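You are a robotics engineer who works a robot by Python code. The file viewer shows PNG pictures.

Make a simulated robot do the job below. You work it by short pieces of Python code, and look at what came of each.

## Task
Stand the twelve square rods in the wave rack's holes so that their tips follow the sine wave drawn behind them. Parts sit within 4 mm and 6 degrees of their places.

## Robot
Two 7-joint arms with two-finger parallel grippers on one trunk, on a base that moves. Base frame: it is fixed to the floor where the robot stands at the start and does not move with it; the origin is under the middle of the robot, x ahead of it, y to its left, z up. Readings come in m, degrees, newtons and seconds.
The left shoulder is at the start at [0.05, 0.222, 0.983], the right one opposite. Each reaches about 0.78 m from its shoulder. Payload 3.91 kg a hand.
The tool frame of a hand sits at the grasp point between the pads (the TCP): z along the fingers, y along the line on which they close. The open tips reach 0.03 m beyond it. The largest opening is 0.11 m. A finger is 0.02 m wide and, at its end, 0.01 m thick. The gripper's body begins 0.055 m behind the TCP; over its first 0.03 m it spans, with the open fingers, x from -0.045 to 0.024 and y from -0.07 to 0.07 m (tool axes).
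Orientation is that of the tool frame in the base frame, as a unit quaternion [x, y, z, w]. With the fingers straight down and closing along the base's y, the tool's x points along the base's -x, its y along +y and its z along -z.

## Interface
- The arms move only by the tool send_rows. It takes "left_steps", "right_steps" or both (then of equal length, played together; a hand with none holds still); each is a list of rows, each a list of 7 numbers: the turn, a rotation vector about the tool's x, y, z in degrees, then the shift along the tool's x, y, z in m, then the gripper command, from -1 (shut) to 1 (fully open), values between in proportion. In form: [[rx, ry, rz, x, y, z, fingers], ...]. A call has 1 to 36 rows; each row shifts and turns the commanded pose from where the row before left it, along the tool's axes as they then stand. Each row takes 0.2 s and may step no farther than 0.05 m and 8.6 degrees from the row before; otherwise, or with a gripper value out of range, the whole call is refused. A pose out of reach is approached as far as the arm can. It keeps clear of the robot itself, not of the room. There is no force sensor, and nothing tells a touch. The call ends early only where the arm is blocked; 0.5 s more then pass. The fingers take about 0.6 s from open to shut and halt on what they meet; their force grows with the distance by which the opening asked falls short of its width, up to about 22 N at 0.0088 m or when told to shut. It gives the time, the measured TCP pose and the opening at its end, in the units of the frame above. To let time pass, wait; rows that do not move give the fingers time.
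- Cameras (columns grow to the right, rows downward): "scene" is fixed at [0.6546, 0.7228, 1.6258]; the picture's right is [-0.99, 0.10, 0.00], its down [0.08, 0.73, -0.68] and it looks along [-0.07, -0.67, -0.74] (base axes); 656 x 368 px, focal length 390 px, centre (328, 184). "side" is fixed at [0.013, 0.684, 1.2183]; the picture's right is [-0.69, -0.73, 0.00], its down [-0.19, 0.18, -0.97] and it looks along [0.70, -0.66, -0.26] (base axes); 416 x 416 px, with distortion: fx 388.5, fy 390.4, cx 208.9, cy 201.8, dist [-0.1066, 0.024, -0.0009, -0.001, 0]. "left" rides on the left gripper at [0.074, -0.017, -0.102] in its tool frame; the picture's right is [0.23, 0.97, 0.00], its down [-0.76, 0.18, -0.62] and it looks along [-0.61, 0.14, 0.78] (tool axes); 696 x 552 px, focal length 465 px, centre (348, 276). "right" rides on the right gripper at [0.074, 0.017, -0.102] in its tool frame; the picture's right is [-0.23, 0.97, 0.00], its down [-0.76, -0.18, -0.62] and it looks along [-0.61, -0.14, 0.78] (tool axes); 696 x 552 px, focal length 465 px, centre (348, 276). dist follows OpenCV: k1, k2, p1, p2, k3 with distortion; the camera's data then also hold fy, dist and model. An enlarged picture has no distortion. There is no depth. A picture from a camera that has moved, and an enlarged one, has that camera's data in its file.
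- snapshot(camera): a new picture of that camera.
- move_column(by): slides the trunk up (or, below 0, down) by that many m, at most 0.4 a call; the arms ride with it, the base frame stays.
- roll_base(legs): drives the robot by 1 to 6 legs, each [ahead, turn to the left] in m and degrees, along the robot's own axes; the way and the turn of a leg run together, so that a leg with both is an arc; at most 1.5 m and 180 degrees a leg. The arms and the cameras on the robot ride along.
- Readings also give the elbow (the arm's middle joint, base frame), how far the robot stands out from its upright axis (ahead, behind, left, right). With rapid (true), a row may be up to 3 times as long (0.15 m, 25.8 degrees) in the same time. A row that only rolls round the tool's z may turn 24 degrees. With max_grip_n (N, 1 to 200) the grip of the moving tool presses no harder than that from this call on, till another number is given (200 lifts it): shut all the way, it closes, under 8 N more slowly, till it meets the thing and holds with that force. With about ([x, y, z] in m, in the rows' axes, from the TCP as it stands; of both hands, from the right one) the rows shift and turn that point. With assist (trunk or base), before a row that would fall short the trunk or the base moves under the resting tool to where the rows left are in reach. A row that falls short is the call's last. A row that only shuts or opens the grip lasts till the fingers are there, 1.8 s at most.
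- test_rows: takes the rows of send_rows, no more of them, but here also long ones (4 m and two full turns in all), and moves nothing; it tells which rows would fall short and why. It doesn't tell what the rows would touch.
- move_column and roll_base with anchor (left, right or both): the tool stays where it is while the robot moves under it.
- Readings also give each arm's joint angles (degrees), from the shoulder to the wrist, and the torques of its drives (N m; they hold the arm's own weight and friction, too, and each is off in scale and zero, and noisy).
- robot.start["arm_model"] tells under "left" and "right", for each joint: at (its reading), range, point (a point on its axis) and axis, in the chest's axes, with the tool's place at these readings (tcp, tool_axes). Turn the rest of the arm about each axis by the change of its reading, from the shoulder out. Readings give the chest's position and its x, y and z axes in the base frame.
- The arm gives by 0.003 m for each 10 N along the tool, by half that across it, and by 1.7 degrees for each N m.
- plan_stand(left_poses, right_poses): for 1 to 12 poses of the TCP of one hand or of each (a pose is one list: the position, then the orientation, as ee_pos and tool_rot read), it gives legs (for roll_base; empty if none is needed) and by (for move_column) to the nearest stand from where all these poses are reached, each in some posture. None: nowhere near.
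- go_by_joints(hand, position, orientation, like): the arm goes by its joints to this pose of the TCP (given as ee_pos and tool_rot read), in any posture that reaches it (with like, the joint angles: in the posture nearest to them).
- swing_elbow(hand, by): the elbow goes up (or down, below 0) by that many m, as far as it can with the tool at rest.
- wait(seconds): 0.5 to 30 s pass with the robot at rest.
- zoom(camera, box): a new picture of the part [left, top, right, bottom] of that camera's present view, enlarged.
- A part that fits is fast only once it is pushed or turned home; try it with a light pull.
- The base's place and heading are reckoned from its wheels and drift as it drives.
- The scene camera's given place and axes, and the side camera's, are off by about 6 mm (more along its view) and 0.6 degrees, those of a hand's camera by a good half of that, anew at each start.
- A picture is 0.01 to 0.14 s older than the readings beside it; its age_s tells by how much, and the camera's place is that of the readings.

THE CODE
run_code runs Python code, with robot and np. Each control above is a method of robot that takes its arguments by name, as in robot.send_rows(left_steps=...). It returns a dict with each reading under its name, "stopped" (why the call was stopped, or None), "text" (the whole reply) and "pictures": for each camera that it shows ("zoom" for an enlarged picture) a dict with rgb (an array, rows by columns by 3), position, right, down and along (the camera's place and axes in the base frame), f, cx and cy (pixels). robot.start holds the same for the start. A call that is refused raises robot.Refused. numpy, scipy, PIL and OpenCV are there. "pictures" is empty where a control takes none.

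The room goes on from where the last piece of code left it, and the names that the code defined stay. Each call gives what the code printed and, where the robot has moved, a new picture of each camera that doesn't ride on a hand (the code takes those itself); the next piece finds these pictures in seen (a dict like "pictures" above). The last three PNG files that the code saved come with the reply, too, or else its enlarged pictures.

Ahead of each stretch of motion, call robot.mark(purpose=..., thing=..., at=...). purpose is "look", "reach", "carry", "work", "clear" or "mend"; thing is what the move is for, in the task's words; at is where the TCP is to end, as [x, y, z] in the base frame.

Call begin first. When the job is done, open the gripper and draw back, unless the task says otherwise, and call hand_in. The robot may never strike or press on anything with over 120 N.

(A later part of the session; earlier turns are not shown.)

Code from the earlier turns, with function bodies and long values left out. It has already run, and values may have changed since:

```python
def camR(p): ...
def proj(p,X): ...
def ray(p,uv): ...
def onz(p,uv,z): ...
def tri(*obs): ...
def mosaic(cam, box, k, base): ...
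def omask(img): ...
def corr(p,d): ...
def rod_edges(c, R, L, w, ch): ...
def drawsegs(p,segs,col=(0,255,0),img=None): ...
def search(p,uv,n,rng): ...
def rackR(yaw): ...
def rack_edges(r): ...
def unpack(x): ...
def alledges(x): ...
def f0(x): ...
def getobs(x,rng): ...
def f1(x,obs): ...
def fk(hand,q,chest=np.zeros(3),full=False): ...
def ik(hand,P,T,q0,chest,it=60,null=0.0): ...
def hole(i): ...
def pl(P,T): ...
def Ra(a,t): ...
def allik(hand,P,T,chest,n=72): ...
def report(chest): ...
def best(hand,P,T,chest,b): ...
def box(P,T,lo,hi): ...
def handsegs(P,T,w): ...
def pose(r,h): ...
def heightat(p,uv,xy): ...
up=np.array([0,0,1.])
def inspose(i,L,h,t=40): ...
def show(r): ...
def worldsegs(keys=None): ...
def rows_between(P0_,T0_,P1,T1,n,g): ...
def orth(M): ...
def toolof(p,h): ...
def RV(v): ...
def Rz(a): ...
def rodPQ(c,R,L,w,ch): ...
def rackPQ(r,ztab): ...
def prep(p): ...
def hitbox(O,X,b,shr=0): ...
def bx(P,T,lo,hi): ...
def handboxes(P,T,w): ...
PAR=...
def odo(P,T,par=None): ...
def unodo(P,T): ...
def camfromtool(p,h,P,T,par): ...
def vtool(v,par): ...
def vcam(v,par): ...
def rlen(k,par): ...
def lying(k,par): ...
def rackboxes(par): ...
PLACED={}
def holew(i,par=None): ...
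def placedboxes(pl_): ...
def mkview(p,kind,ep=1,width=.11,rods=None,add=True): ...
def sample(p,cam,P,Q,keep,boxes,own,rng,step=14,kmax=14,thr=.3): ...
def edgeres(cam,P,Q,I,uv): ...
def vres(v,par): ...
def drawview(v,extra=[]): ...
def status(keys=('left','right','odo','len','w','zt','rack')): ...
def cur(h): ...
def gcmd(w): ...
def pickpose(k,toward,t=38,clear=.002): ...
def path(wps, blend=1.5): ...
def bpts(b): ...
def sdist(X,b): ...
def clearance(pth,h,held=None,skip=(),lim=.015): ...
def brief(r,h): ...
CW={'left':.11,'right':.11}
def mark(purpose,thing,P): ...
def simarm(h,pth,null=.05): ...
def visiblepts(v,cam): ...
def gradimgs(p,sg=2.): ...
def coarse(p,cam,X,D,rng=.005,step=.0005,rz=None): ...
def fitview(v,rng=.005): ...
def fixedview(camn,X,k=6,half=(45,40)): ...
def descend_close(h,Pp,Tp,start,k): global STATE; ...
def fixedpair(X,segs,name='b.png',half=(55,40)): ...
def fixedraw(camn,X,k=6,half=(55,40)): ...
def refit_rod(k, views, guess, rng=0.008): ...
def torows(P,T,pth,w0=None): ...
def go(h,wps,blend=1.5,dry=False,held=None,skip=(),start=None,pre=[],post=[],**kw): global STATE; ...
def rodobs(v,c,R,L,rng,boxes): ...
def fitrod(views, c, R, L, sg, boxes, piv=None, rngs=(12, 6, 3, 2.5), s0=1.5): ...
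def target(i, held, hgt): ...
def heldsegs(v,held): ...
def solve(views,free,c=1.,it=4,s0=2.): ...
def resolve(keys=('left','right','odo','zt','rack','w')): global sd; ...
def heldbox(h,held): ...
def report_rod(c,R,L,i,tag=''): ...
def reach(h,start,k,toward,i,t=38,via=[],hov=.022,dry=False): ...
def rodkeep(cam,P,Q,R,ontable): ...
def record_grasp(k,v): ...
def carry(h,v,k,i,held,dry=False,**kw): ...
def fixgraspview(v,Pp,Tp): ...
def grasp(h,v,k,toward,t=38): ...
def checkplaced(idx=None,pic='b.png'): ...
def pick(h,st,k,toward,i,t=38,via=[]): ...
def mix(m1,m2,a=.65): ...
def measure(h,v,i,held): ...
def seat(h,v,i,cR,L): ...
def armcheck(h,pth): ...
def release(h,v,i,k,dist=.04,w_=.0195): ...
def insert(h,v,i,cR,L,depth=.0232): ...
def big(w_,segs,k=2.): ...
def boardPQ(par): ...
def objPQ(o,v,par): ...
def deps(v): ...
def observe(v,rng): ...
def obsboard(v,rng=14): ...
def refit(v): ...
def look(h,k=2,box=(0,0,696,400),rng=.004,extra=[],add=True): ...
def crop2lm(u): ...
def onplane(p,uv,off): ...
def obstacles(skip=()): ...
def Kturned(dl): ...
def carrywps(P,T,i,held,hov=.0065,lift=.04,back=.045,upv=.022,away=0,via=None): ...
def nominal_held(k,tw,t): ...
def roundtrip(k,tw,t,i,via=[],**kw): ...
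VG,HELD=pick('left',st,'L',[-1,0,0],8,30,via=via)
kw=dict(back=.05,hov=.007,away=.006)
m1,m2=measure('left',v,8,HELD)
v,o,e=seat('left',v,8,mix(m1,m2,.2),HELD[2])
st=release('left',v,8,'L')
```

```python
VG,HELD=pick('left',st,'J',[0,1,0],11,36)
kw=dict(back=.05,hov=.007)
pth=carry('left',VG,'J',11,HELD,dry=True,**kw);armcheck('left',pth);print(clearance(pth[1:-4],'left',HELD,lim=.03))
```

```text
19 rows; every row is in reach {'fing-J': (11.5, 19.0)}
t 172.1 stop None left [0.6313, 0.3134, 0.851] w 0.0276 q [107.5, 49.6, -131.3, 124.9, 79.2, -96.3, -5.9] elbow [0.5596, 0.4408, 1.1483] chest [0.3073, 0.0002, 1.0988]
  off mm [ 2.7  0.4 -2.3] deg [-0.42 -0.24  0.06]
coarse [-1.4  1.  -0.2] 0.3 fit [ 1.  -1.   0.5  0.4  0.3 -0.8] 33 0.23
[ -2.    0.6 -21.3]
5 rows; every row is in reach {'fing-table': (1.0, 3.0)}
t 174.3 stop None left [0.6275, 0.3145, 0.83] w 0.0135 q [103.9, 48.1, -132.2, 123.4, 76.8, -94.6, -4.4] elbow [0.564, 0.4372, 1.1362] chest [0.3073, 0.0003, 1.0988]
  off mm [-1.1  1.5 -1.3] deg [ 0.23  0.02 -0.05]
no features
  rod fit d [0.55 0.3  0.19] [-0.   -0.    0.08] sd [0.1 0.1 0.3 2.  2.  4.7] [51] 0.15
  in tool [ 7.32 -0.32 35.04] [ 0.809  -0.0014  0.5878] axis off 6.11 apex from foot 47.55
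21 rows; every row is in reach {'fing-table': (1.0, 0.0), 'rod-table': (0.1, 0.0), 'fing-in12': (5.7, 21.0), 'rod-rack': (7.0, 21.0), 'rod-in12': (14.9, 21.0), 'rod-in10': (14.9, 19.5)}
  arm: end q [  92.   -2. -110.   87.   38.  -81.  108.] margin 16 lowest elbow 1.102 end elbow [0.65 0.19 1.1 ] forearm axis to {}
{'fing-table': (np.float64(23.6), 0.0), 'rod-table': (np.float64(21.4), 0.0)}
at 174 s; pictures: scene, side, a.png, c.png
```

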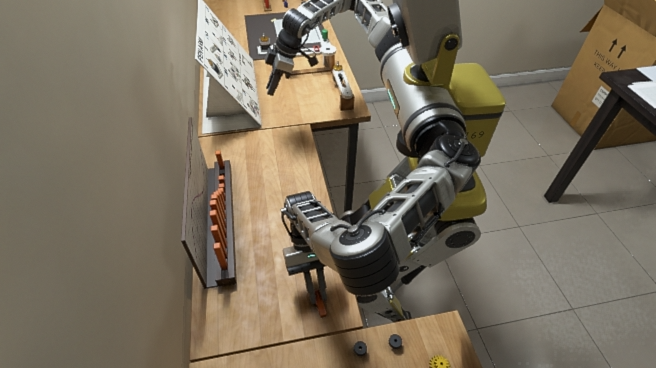

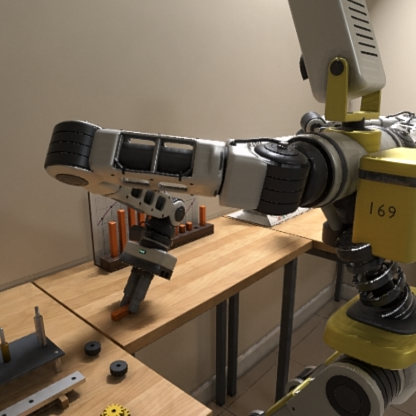

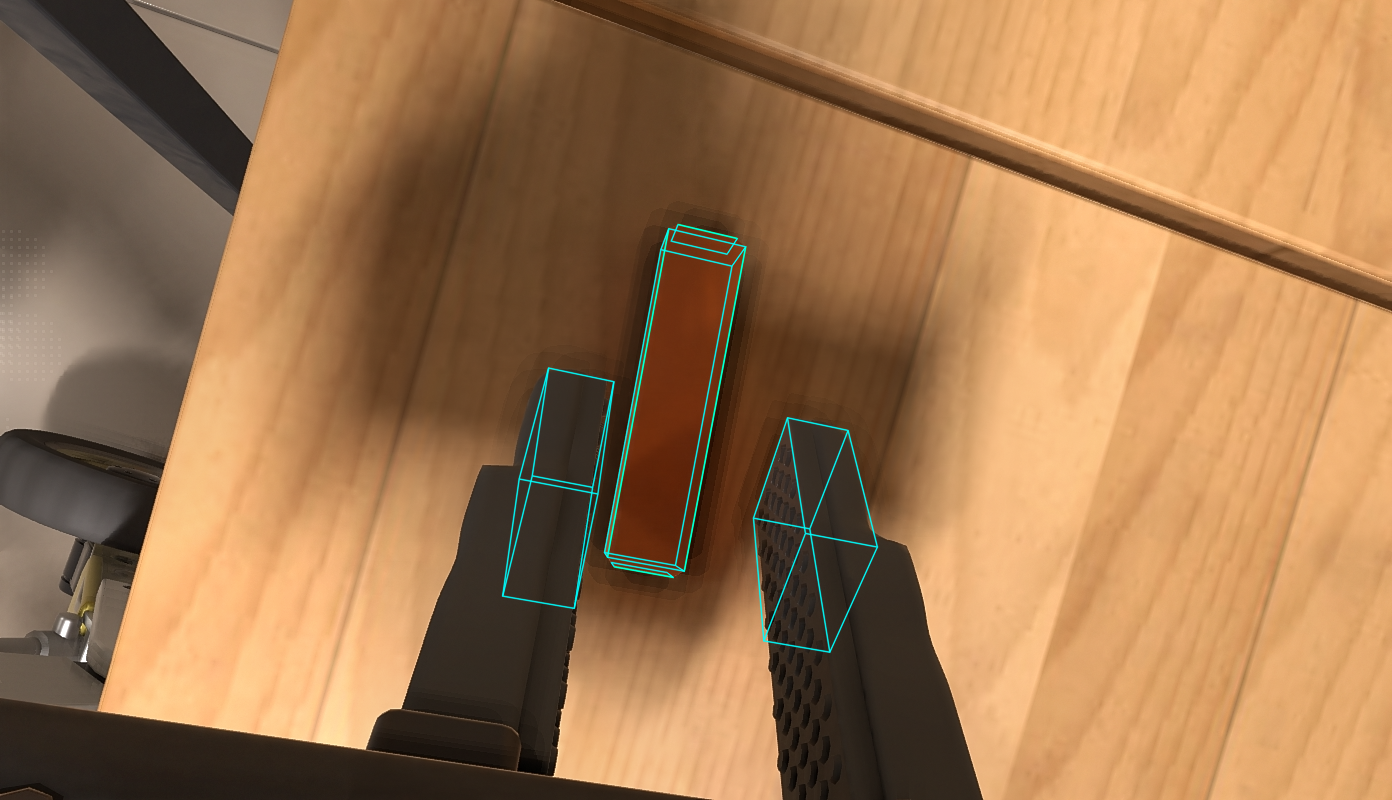

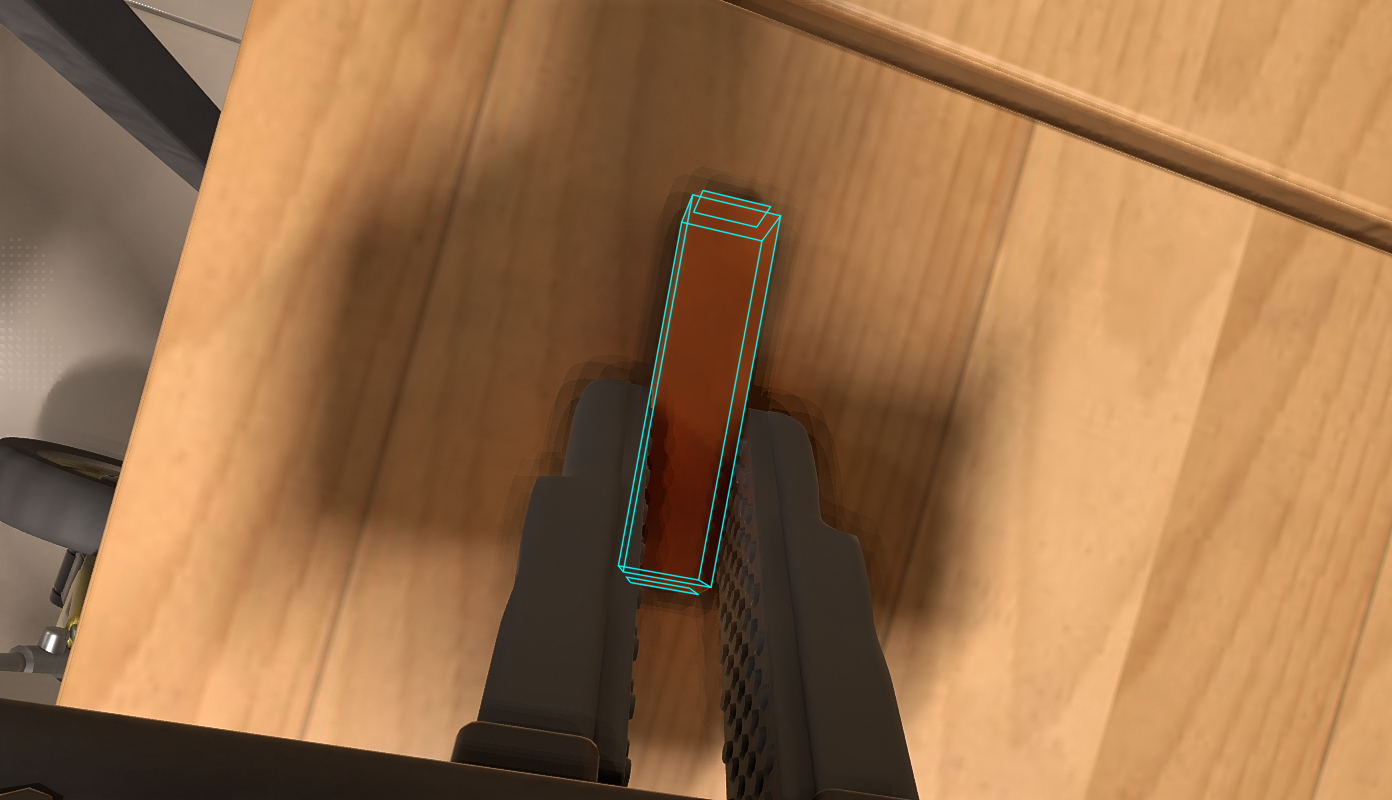

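```python
v=carry('left',VG,'J',11,HELD,**kw)
m1,m2=measure('left',v,11,HELD)
print(m1,m2)
fixedpair(holew(11)+up*.03,list(zip(*rodPQ(*mix(m1,m2),HELD[2],*PAR['w']))),half=(36,30))
```

```text
21 rows; every row is in reach {'fing-table': (1.0, 0.0), 'rod-table': (0.1, 0.0), 'fing-in12': (5.7, 21.0), 'rod-rack': (7.0, 21.0), 'rod-in12': (14.9, 21.0), 'rod-in10': (14.9, 19.5)}
t 179.0 stop None left [0.8323, -0.0647, 0.891] w 0.0134 q [91.6, -1.5, -109.1, 87.9, 37.7, -81.8, 107.3] elbow [0.6534, 0.1953, 1.0959] chest [0.3062, 0.0005, 1.095]
  off mm [-1.6 -0.3 -2.9] deg [ 0.2  -0.2   0.15]
  board only [-0.  -0.7  0.3 -0.7 -0.3  0.2] 56 [10 12 13 14 15 16 17 18 19]
  refit [ 0.6 -0.4  0.3 -0.8 -0.1  0.7] {'rack': 28, 'board': 56} 0.29
  predicted bottom rel hole (fwd,left,up) [-1.26 -0.37  5.11] tilt [ 0.19 -0.03  0.03]
  rod fit d [0.07 0.05 0.07] [-0.   -0.03 -0.04] sd [0.1 0.1 0.2 2.  3.  2.9] [45] 0.18
  hand cam bottom rel hole (fwd,left,up) [-1.35 -0.38  5.04] tilt [0.23 0.01 0.03]
  rod fit d [-0.04  0.03  0.62] [-0.    0.07 -0.  ] sd [0.3 0.2 0.2 2.  6.5 2. ] [15] 0.44
  scene cam bottom rel hole (fwd,left,up) [-1.92 -0.41  5.08] tilt [ 0.23 -0.07  0.03]
(array([ 0.85806771, -0.06368441,  0.86537927]), array([[-4.25779811e-04,  8.27944636e-02, -9.96566553e-01],
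       [ 3.94592142e-03, -9.96558746e-01, -8.27955009e-02],
       [-9.99992124e-01, -3.96762596e-03,  9.76141472e-05]])) (array([ 0.85746878, -0.06376204,  0.86541934]), array([[ 8.59550723e-04,  8.27967268e-02, -9.96566086e-01],
       [ 4.07457116e-03, -9.96558471e-01, -8.27925798e-02],
       [-9.99991329e-01, -3.98941501e-03, -1.19395371e-03]]))
at 179 s; pictures: scene, side, a.png, b.png
```

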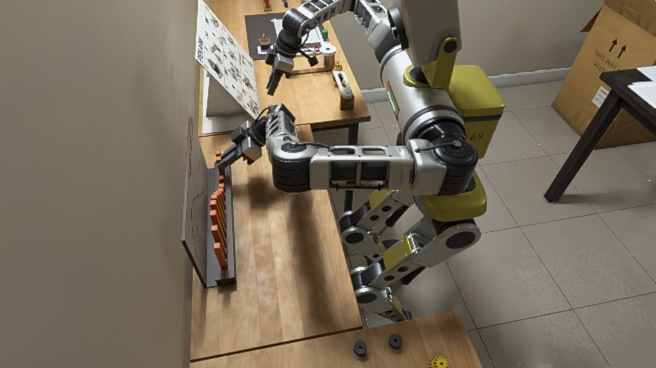

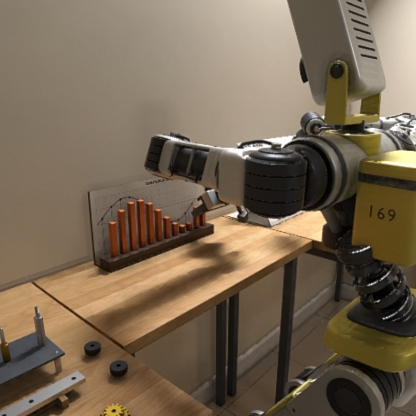

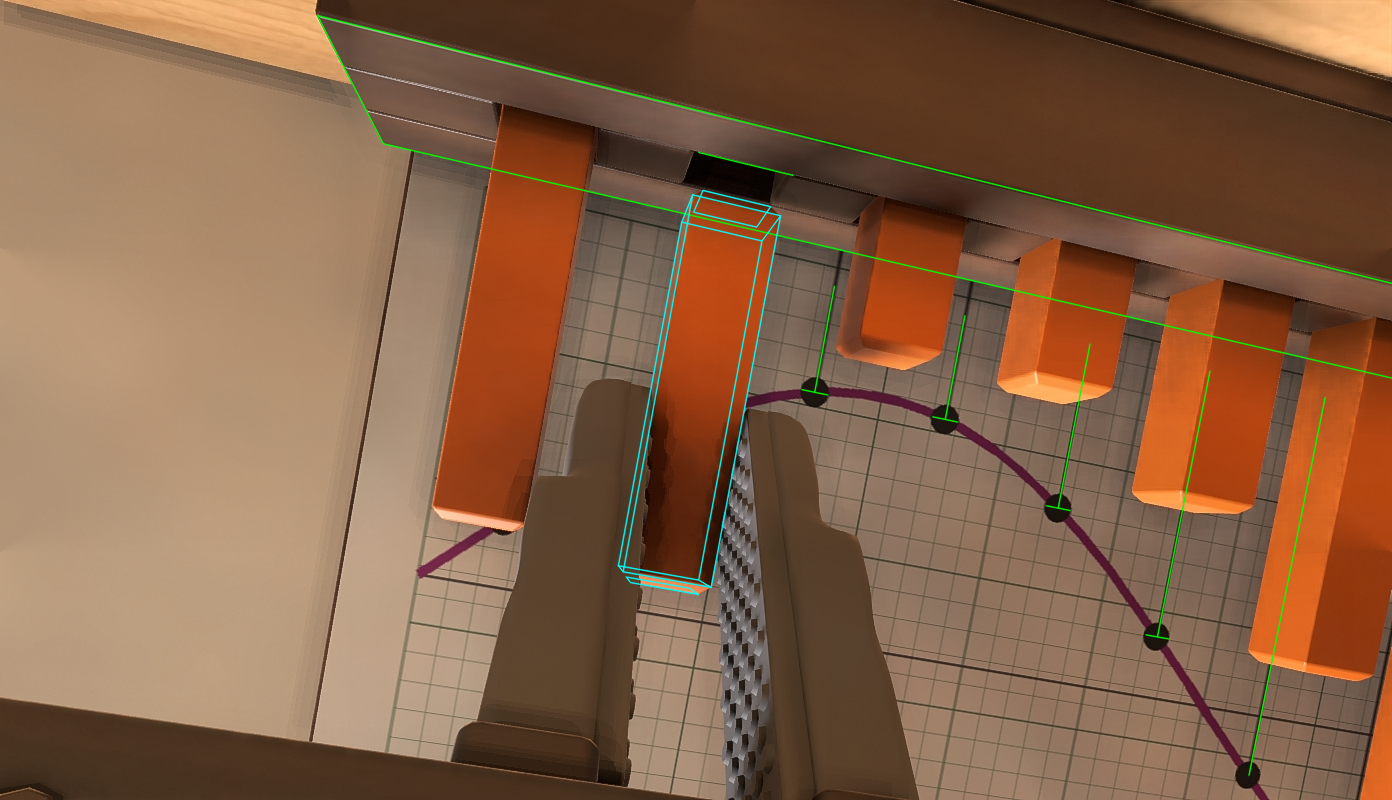

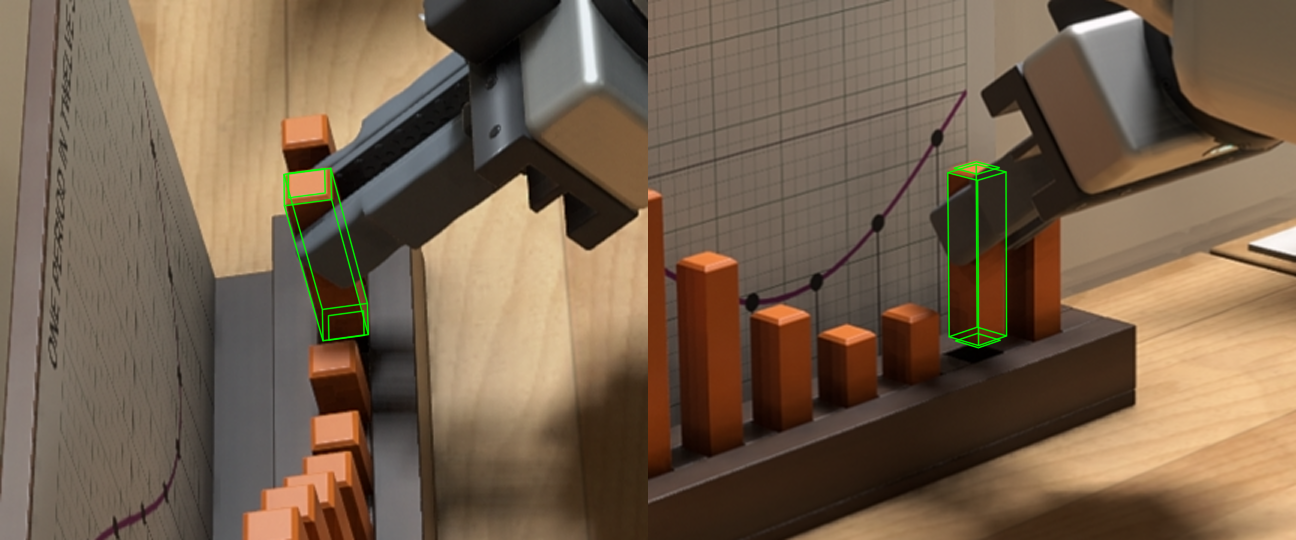

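```python
v,o,e=seat('left',v,11,mix(m1,m2),HELD[2])
fixedpair(holew(11)+up*.03,[],half=(36,30))
```

```text
6 rows; every row is in reach {'fing-in12': (5.2, 0.0), 'fing-in10': (5.1, 4.0), 'rod-rack': (-14.6, 4.5), 'rod-in12': (14.3, 0.0), 'rod-in10': (14.9, 5.5), 'fing-rack': (8.2, 6.0), 'rod-table': (6.5, 6.0)}
t 180.5 stop None left [0.8336, -0.0643, 0.865] w 0.0135 q [88.7, -2.2, -111.7, 85.8, 34.9, -79.7, 109.4] elbow [0.6549, 0.1924, 1.0829] chest [0.3068, -0.001, 1.0959]
  off mm [-0.7 -0.   1.3] deg [-0.01 -0.17 -0.11]
  board only [-1.4 -0.4  0.6 -0.2 -0.2  0.1] 35 [12 13 14 15 16 17]
  refit [-1.  -0.2  0.6 -0.3 -0.5  0.3] {'rack': 21, 'board': 35} 0.25
  seated (by hand pose) bottom rel hole (fwd,left,up) [ -0.51  -0.06 -21.88] tilt [ 0.02 -0.14 -0.18]
at 181 s; pictures: scene, side, a.png, b.png
```

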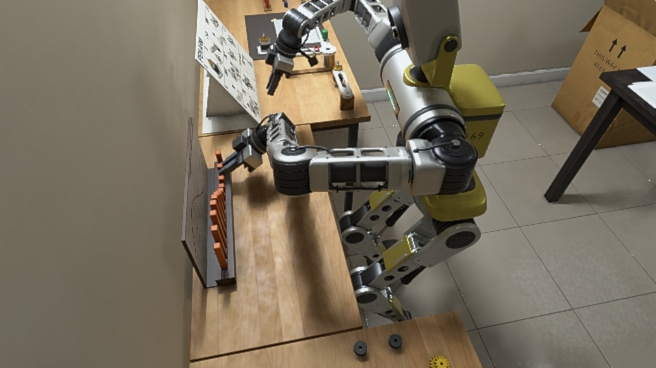

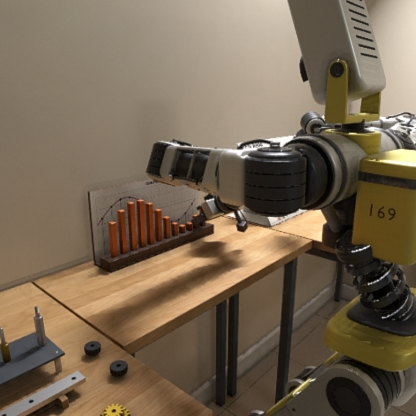

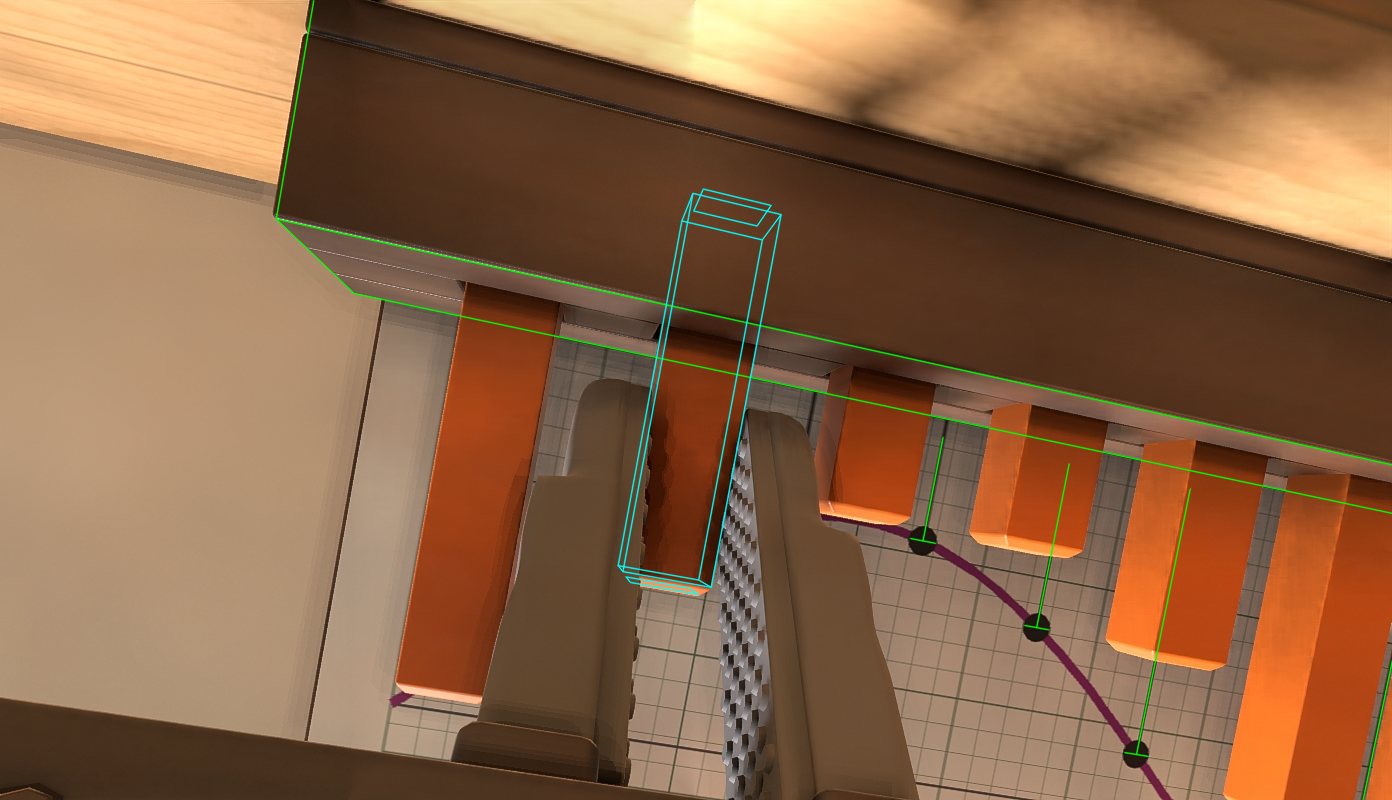

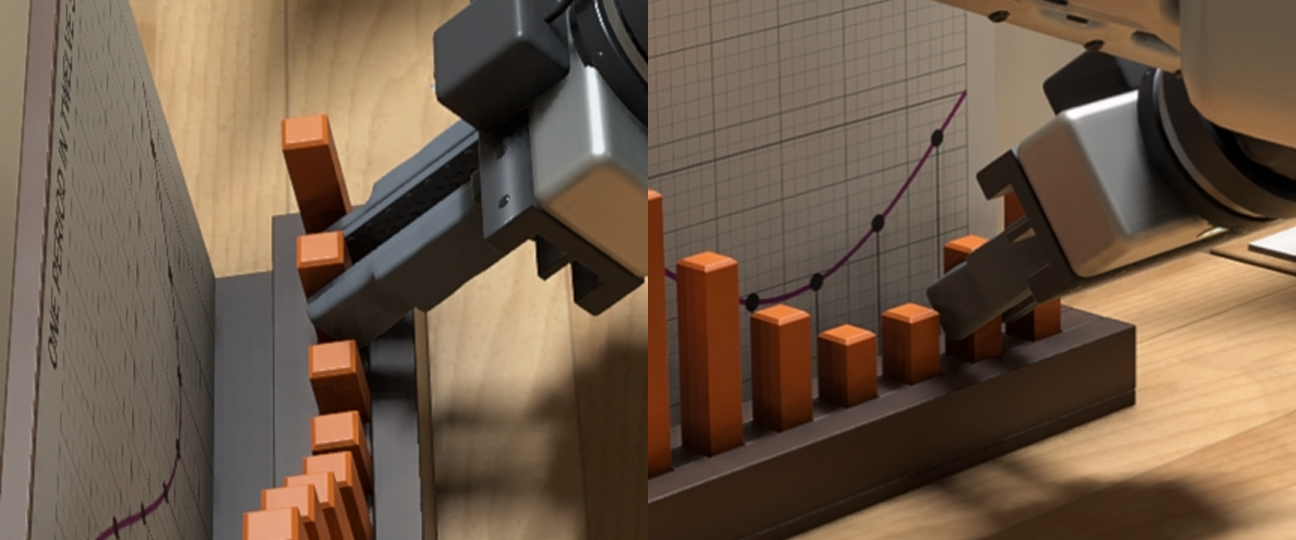

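```python
Pt,Tt=vtool(v,PAR); PLACED[11]='J'
print(Pt,Tt)
Pend=Pt-Tt[:,2]*.14+np.array([0,.02,.02])
print(Pend)
cw0=CW['left']; CW['left']=.0195
go('left',[(Pt-Tt[:,2]*.05,Tt,.0195,.025),(Pend,Tt,.06)],blend=1.5,start=(Pt,Tt),pre=[[0,0,0,0,0,0,gcmd(.0195)]],skip=('J',),dry=True)
print(CW)
```

```text
[ 0.83520907 -0.06471256  0.86497473] [[-5.84149206e-01 -7.90812464e-02  8.07784539e-01]
 [-4.55720935e-02  9.96867726e-01  6.46368401e-02]
 [-8.10365898e-01  9.45126339e-04 -5.85923389e-01]]
[ 0.72211923 -0.05376172  0.967004  ]
8 rows; every row is in reach {'fing-rack': (9.5, 0.0), 'fing-in12': (2.5, 0.0), 'fing-in10': (1.9, 0.0)}
{'left': 0.0195, 'right': 0.0205}
at 181 s; pictures: scene, side
```

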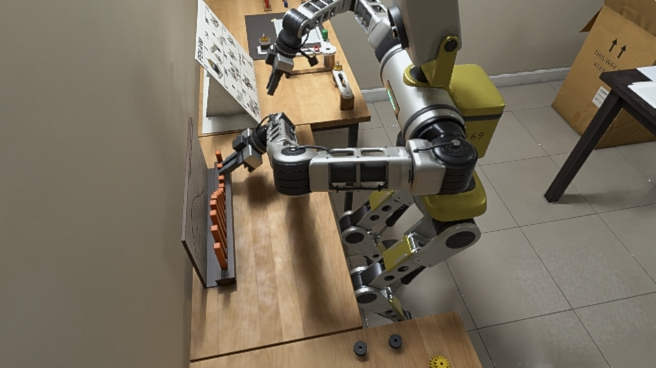

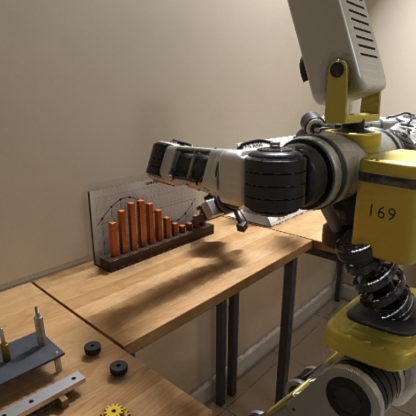

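```python
Pend=np.array([0.71,-0.02,0.975])
wps=[(Pt-Tt[:,2]*.055,Tt,.0195,.025),(Pend,Tt,.08)]
pth=go('left',wps,blend=1.5,start=(Pt,Tt),pre=[[0,0,0,0,0,0,gcmd(.0195)]],skip=('J',),dry=True)
print([ (np.round((p[0]-Pt)*1000,1).tolist(), round(p[2]*1000,1)) for p in pth])
cl=clearance([(Pt,Tt,.0195)]+pth,'left',None,('J',))
assert min(a for a,b in cl.values())>1.5
mark('clear','61 mm rod in hole 11',Pend)
go('left',wps,blend=1.5,start=(Pt,Tt),pre=[[0,0,0,0,0,0,gcmd(.0195)]],skip=('J',))
checkplaced()
```

```text
8 rows; every row is in reach {'fing-rack': (9.5, 0.0), 'fing-in12': (2.5, 0.0), 'fing-in10': (1.9, 0.0)}
[([-6.5, -0.5, 4.7], np.float64(19.5)), ([-23.8, -1.9, 17.3], np.float64(19.5)), ([-44.4, -0.4, 33.3], np.float64(22.9)), ([-68.5, 10.8, 55.4], np.float64(37.5)), ([-94.0, 26.1, 80.0], np.float64(56.6)), ([-116.7, 39.6, 101.8], np.float64(73.6)), ([-125.2, 44.7, 110.0], np.float64(80.0))]
8 rows; every row is in reach {'fing-rack': (9.5, 0.0), 'fing-in12': (2.5, 0.0), 'fing-in10': (1.9, 0.0)}
t 182.8 stop None left [0.7084, -0.0181, 0.9746] w 0.0798 q [102.9, 6.1, -101.2, 121.7, 49.0, -102.7, 119.6] elbow [0.65, 0.2331, 1.1623] chest [0.306, 0.0001, 1.0951]
  off mm [-0.2  1.3 -0.4] deg [-0.25 -0.04  0.48]
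  rack moved mm [ 0.19 -0.18] deg 0.02
  rod fit d [-0.52 -0.11 -0.08] [0.33 0.11 0.07] sd [0.3 0.3 0.2 9.5 3.6 4.4] [44, 63] 0.17
 hole 1 I tip (fwd,left,up) [-0.1  0.2 90.8] depth 23.3 lean 0.1
  rod fit d [-0.69 -0.73 -0.26] [0.6  0.19 0.19] sd [0.4 0.3 0.2 8.3 2.6 3.3] [57, 76] 0.13
 hole 2 E tip (fwd,left,up) [ -0.2   1.2 115.5] depth 23.1 lean 0.3
  rod fit d [-0.52 -0.07  0.12] [0.86 0.14 0.09] sd [0.3 0.3 0.2 8.5 2.6 3.2] [48, 85] 0.13
 hole 3 F tip (fwd,left,up) [ -0.5   0.3 129.6] depth 23.3 lean 0.2
  rod fit d [-0.55 -0.21  0.33] [0.87 0.14 0.1 ] sd [0.4 0.3 0.2 8.5 2.4 3.2] [53, 89] 0.14
 hole 4 D tip (fwd,left,up) [ -0.7   0.5 129.6] depth 23.3 lean 0.2
  rod fit d [-0.52  0.04  0.05] [0.87 0.11 0.08] sd [0.4 0.3 0.2 9.5 3.1 4. ] [40, 78] 0.18
 hole 5 C tip (fwd,left,up) [-3.000e-01  1.000e-01  1.153e+02] depth 23.3 lean 0.1
  rod fit d [-0.34  0.04 -0.16] [ 0.8  -0.07 -0.03] sd [ 0.4  0.3  0.3 10.6  4.6  5.9] [31, 66] 0.23
 hole 6 H tip (fwd,left,up) [ 0.3 -0.1 90.6] depth 23.5 lean 0.1
  rod fit d [-0.34  0.06 -0.03] [ 0.63 -0.09 -0.18] sd [ 0.4  0.4  0.3 12.6  7.6  9.6] [19, 43] 0.23
 hole 7 B tip (fwd,left,up) [ 0.1 -0.3 62.2] depth 23.5 lean 0.2
  rod fit d [-0.32  0.14  0.23] [0.43 0.43 0.03] sd [ 0.5  0.4  0.4 14.7 13.  15.2] [11, 30] 0.29
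 hole 8 L tip (fwd,left,up) [-0.6 -0.1 37.7] depth 23.5 lean 0.4
  rod fit d [-0.22 -0.14  0.07] [0.06 0.54 0.24] sd [ 0.5  0.5  0.5 18.5 17.8 22.5] [5, 9] 0.13
 hole 9 K tip (fwd,left,up) [-0.4  0.3 23.3] depth 23.6 lean 0.6
  rod fit d [-0.24 -0.15  0.03] [0.11 0.3  0.49] sd [ 0.5  0.5  0.5 19.2 19.2 23.3] [5, 7] 0.17
 hole 10 G tip (fwd,left,up) [-0.2  0.4 23.3] depth 23.6 lean 0.6
  rod fit d [-0.3  -0.04  0.07] [0.25 0.25 0.08] sd [ 0.4  0.5  0.4 17.8 13.  15.9] [14, 19] 0.22
 hole 11 J tip (fwd,left,up) [-0.3  0.1 37.6] depth 23.5 lean 0.3
  rod fit d [-0.6  -0.21  0.  ] [-0.36  0.45  0.37] sd [ 0.4  0.5  0.4 16.2  7.4 10.5] [21, 31] 0.18
 hole 12 A tip (fwd,left,up) [-0.6  0.7 62.5] depth 23.2 lean 0.6
at 183 s; pictures: scene, side, b.png
```

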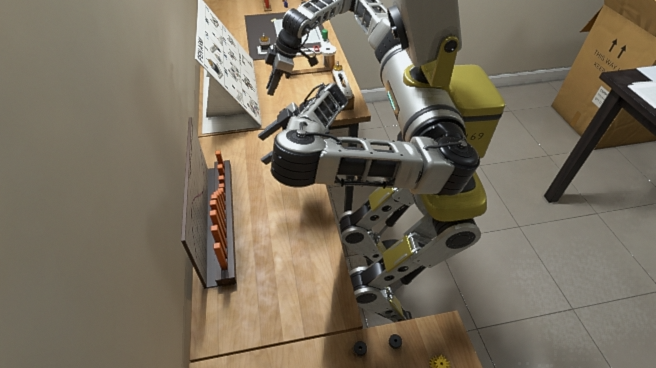

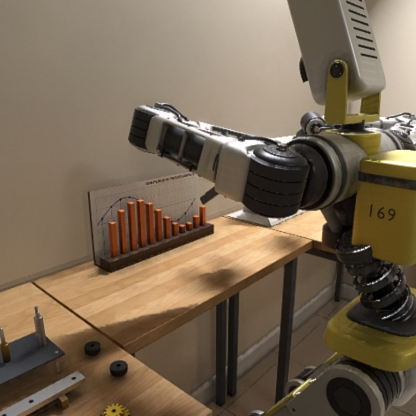

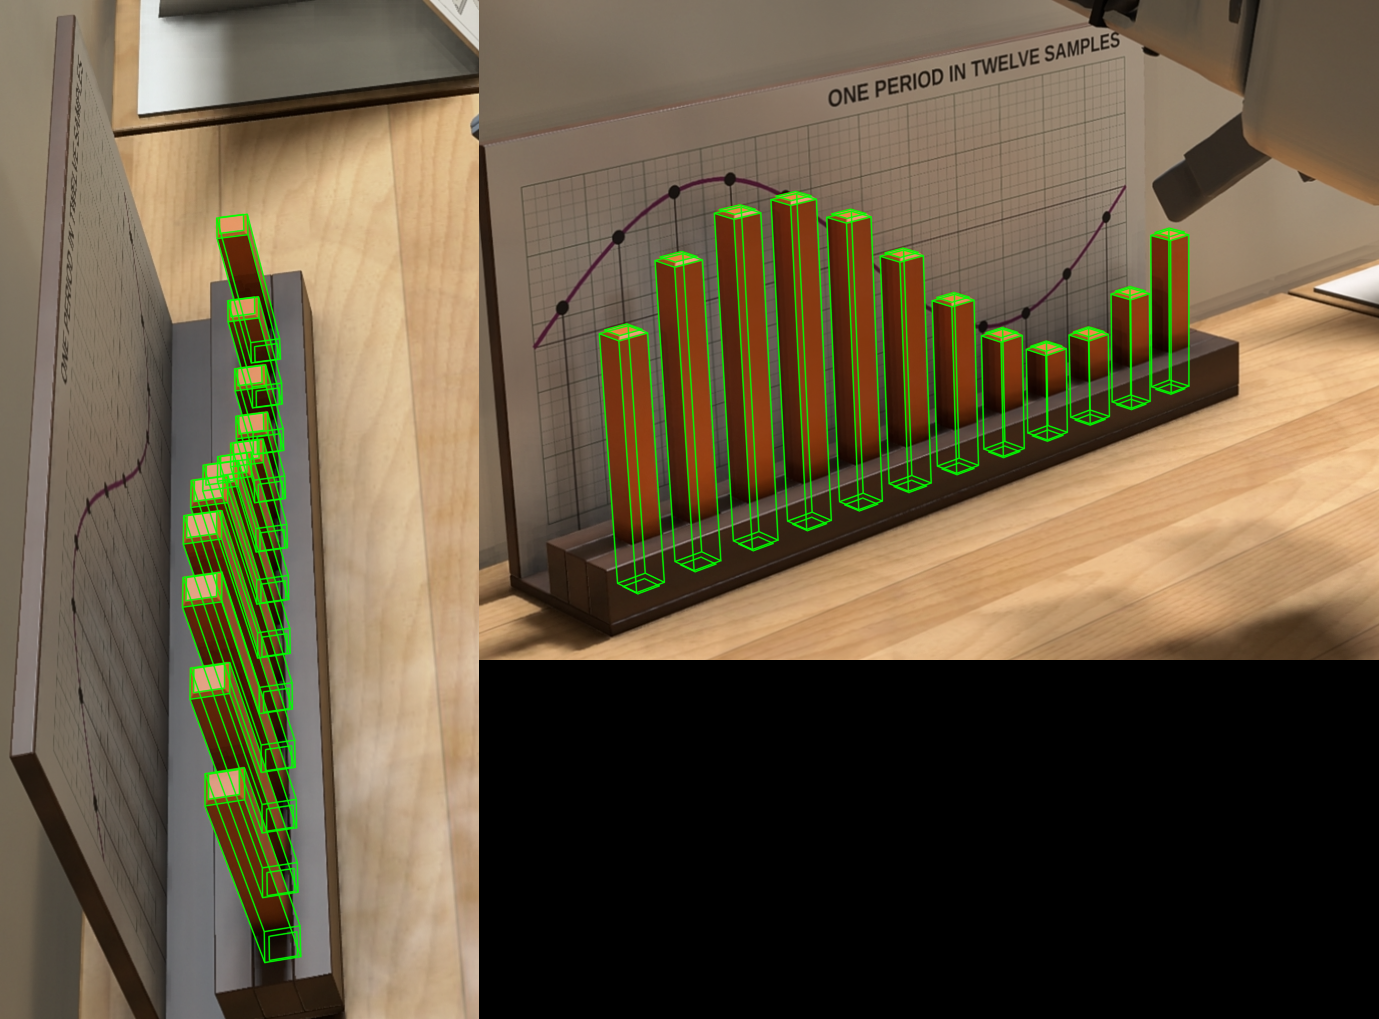

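```python
from PIL import Image
a=robot.snapshot(camera='left'); b=robot.snapshot(camera='right')
A=a['pictures']['left']['rgb']; B=b['pictures']['right']['rgb']
Image.fromarray(np.hstack([A[::-1,::-1],B[::-1,::-1]]).astype(np.uint8)).save('a.png')
z=robot.zoom(camera='side',box=[80,160,240,280])
Image.fromarray(z['pictures']['zoom']['rgb'].astype(np.uint8)).save('b.png')
print(a['text'][:1200])
```

```text
taken
at 183 s; pictures: a.png, b.png
```

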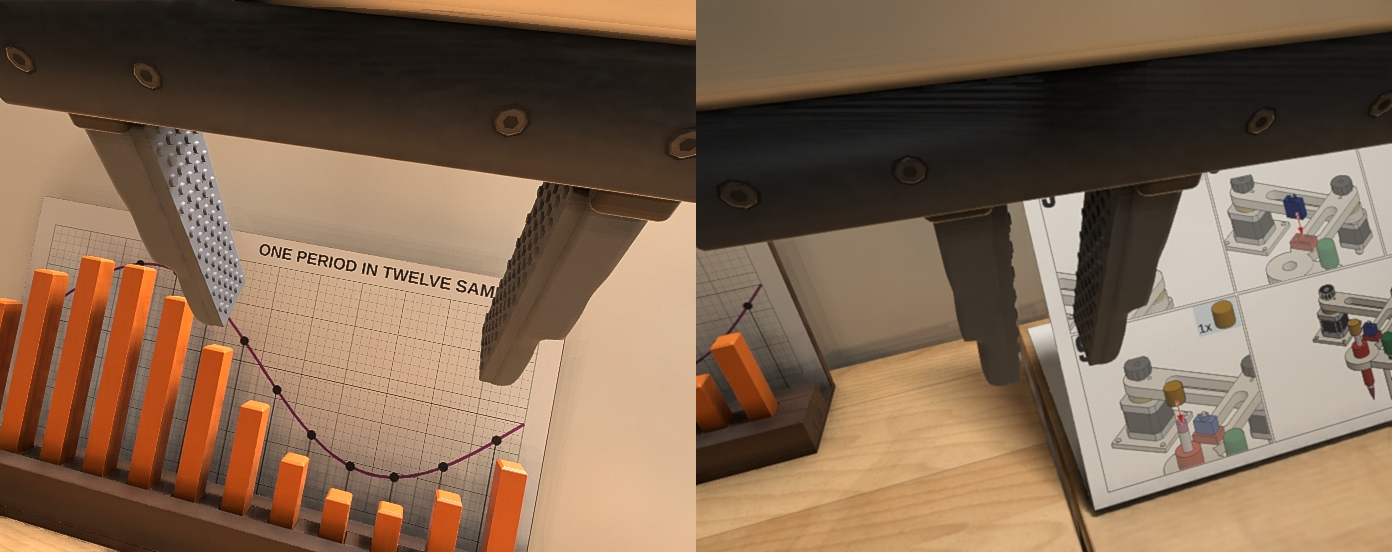

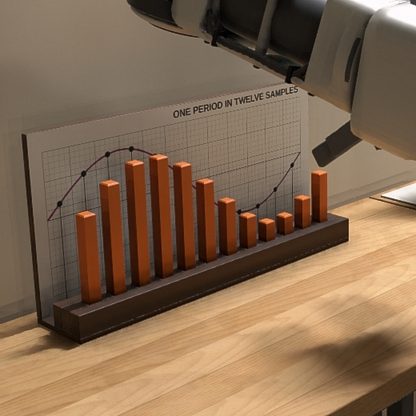

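Request:
hand_in()

```text
Handed in.
```

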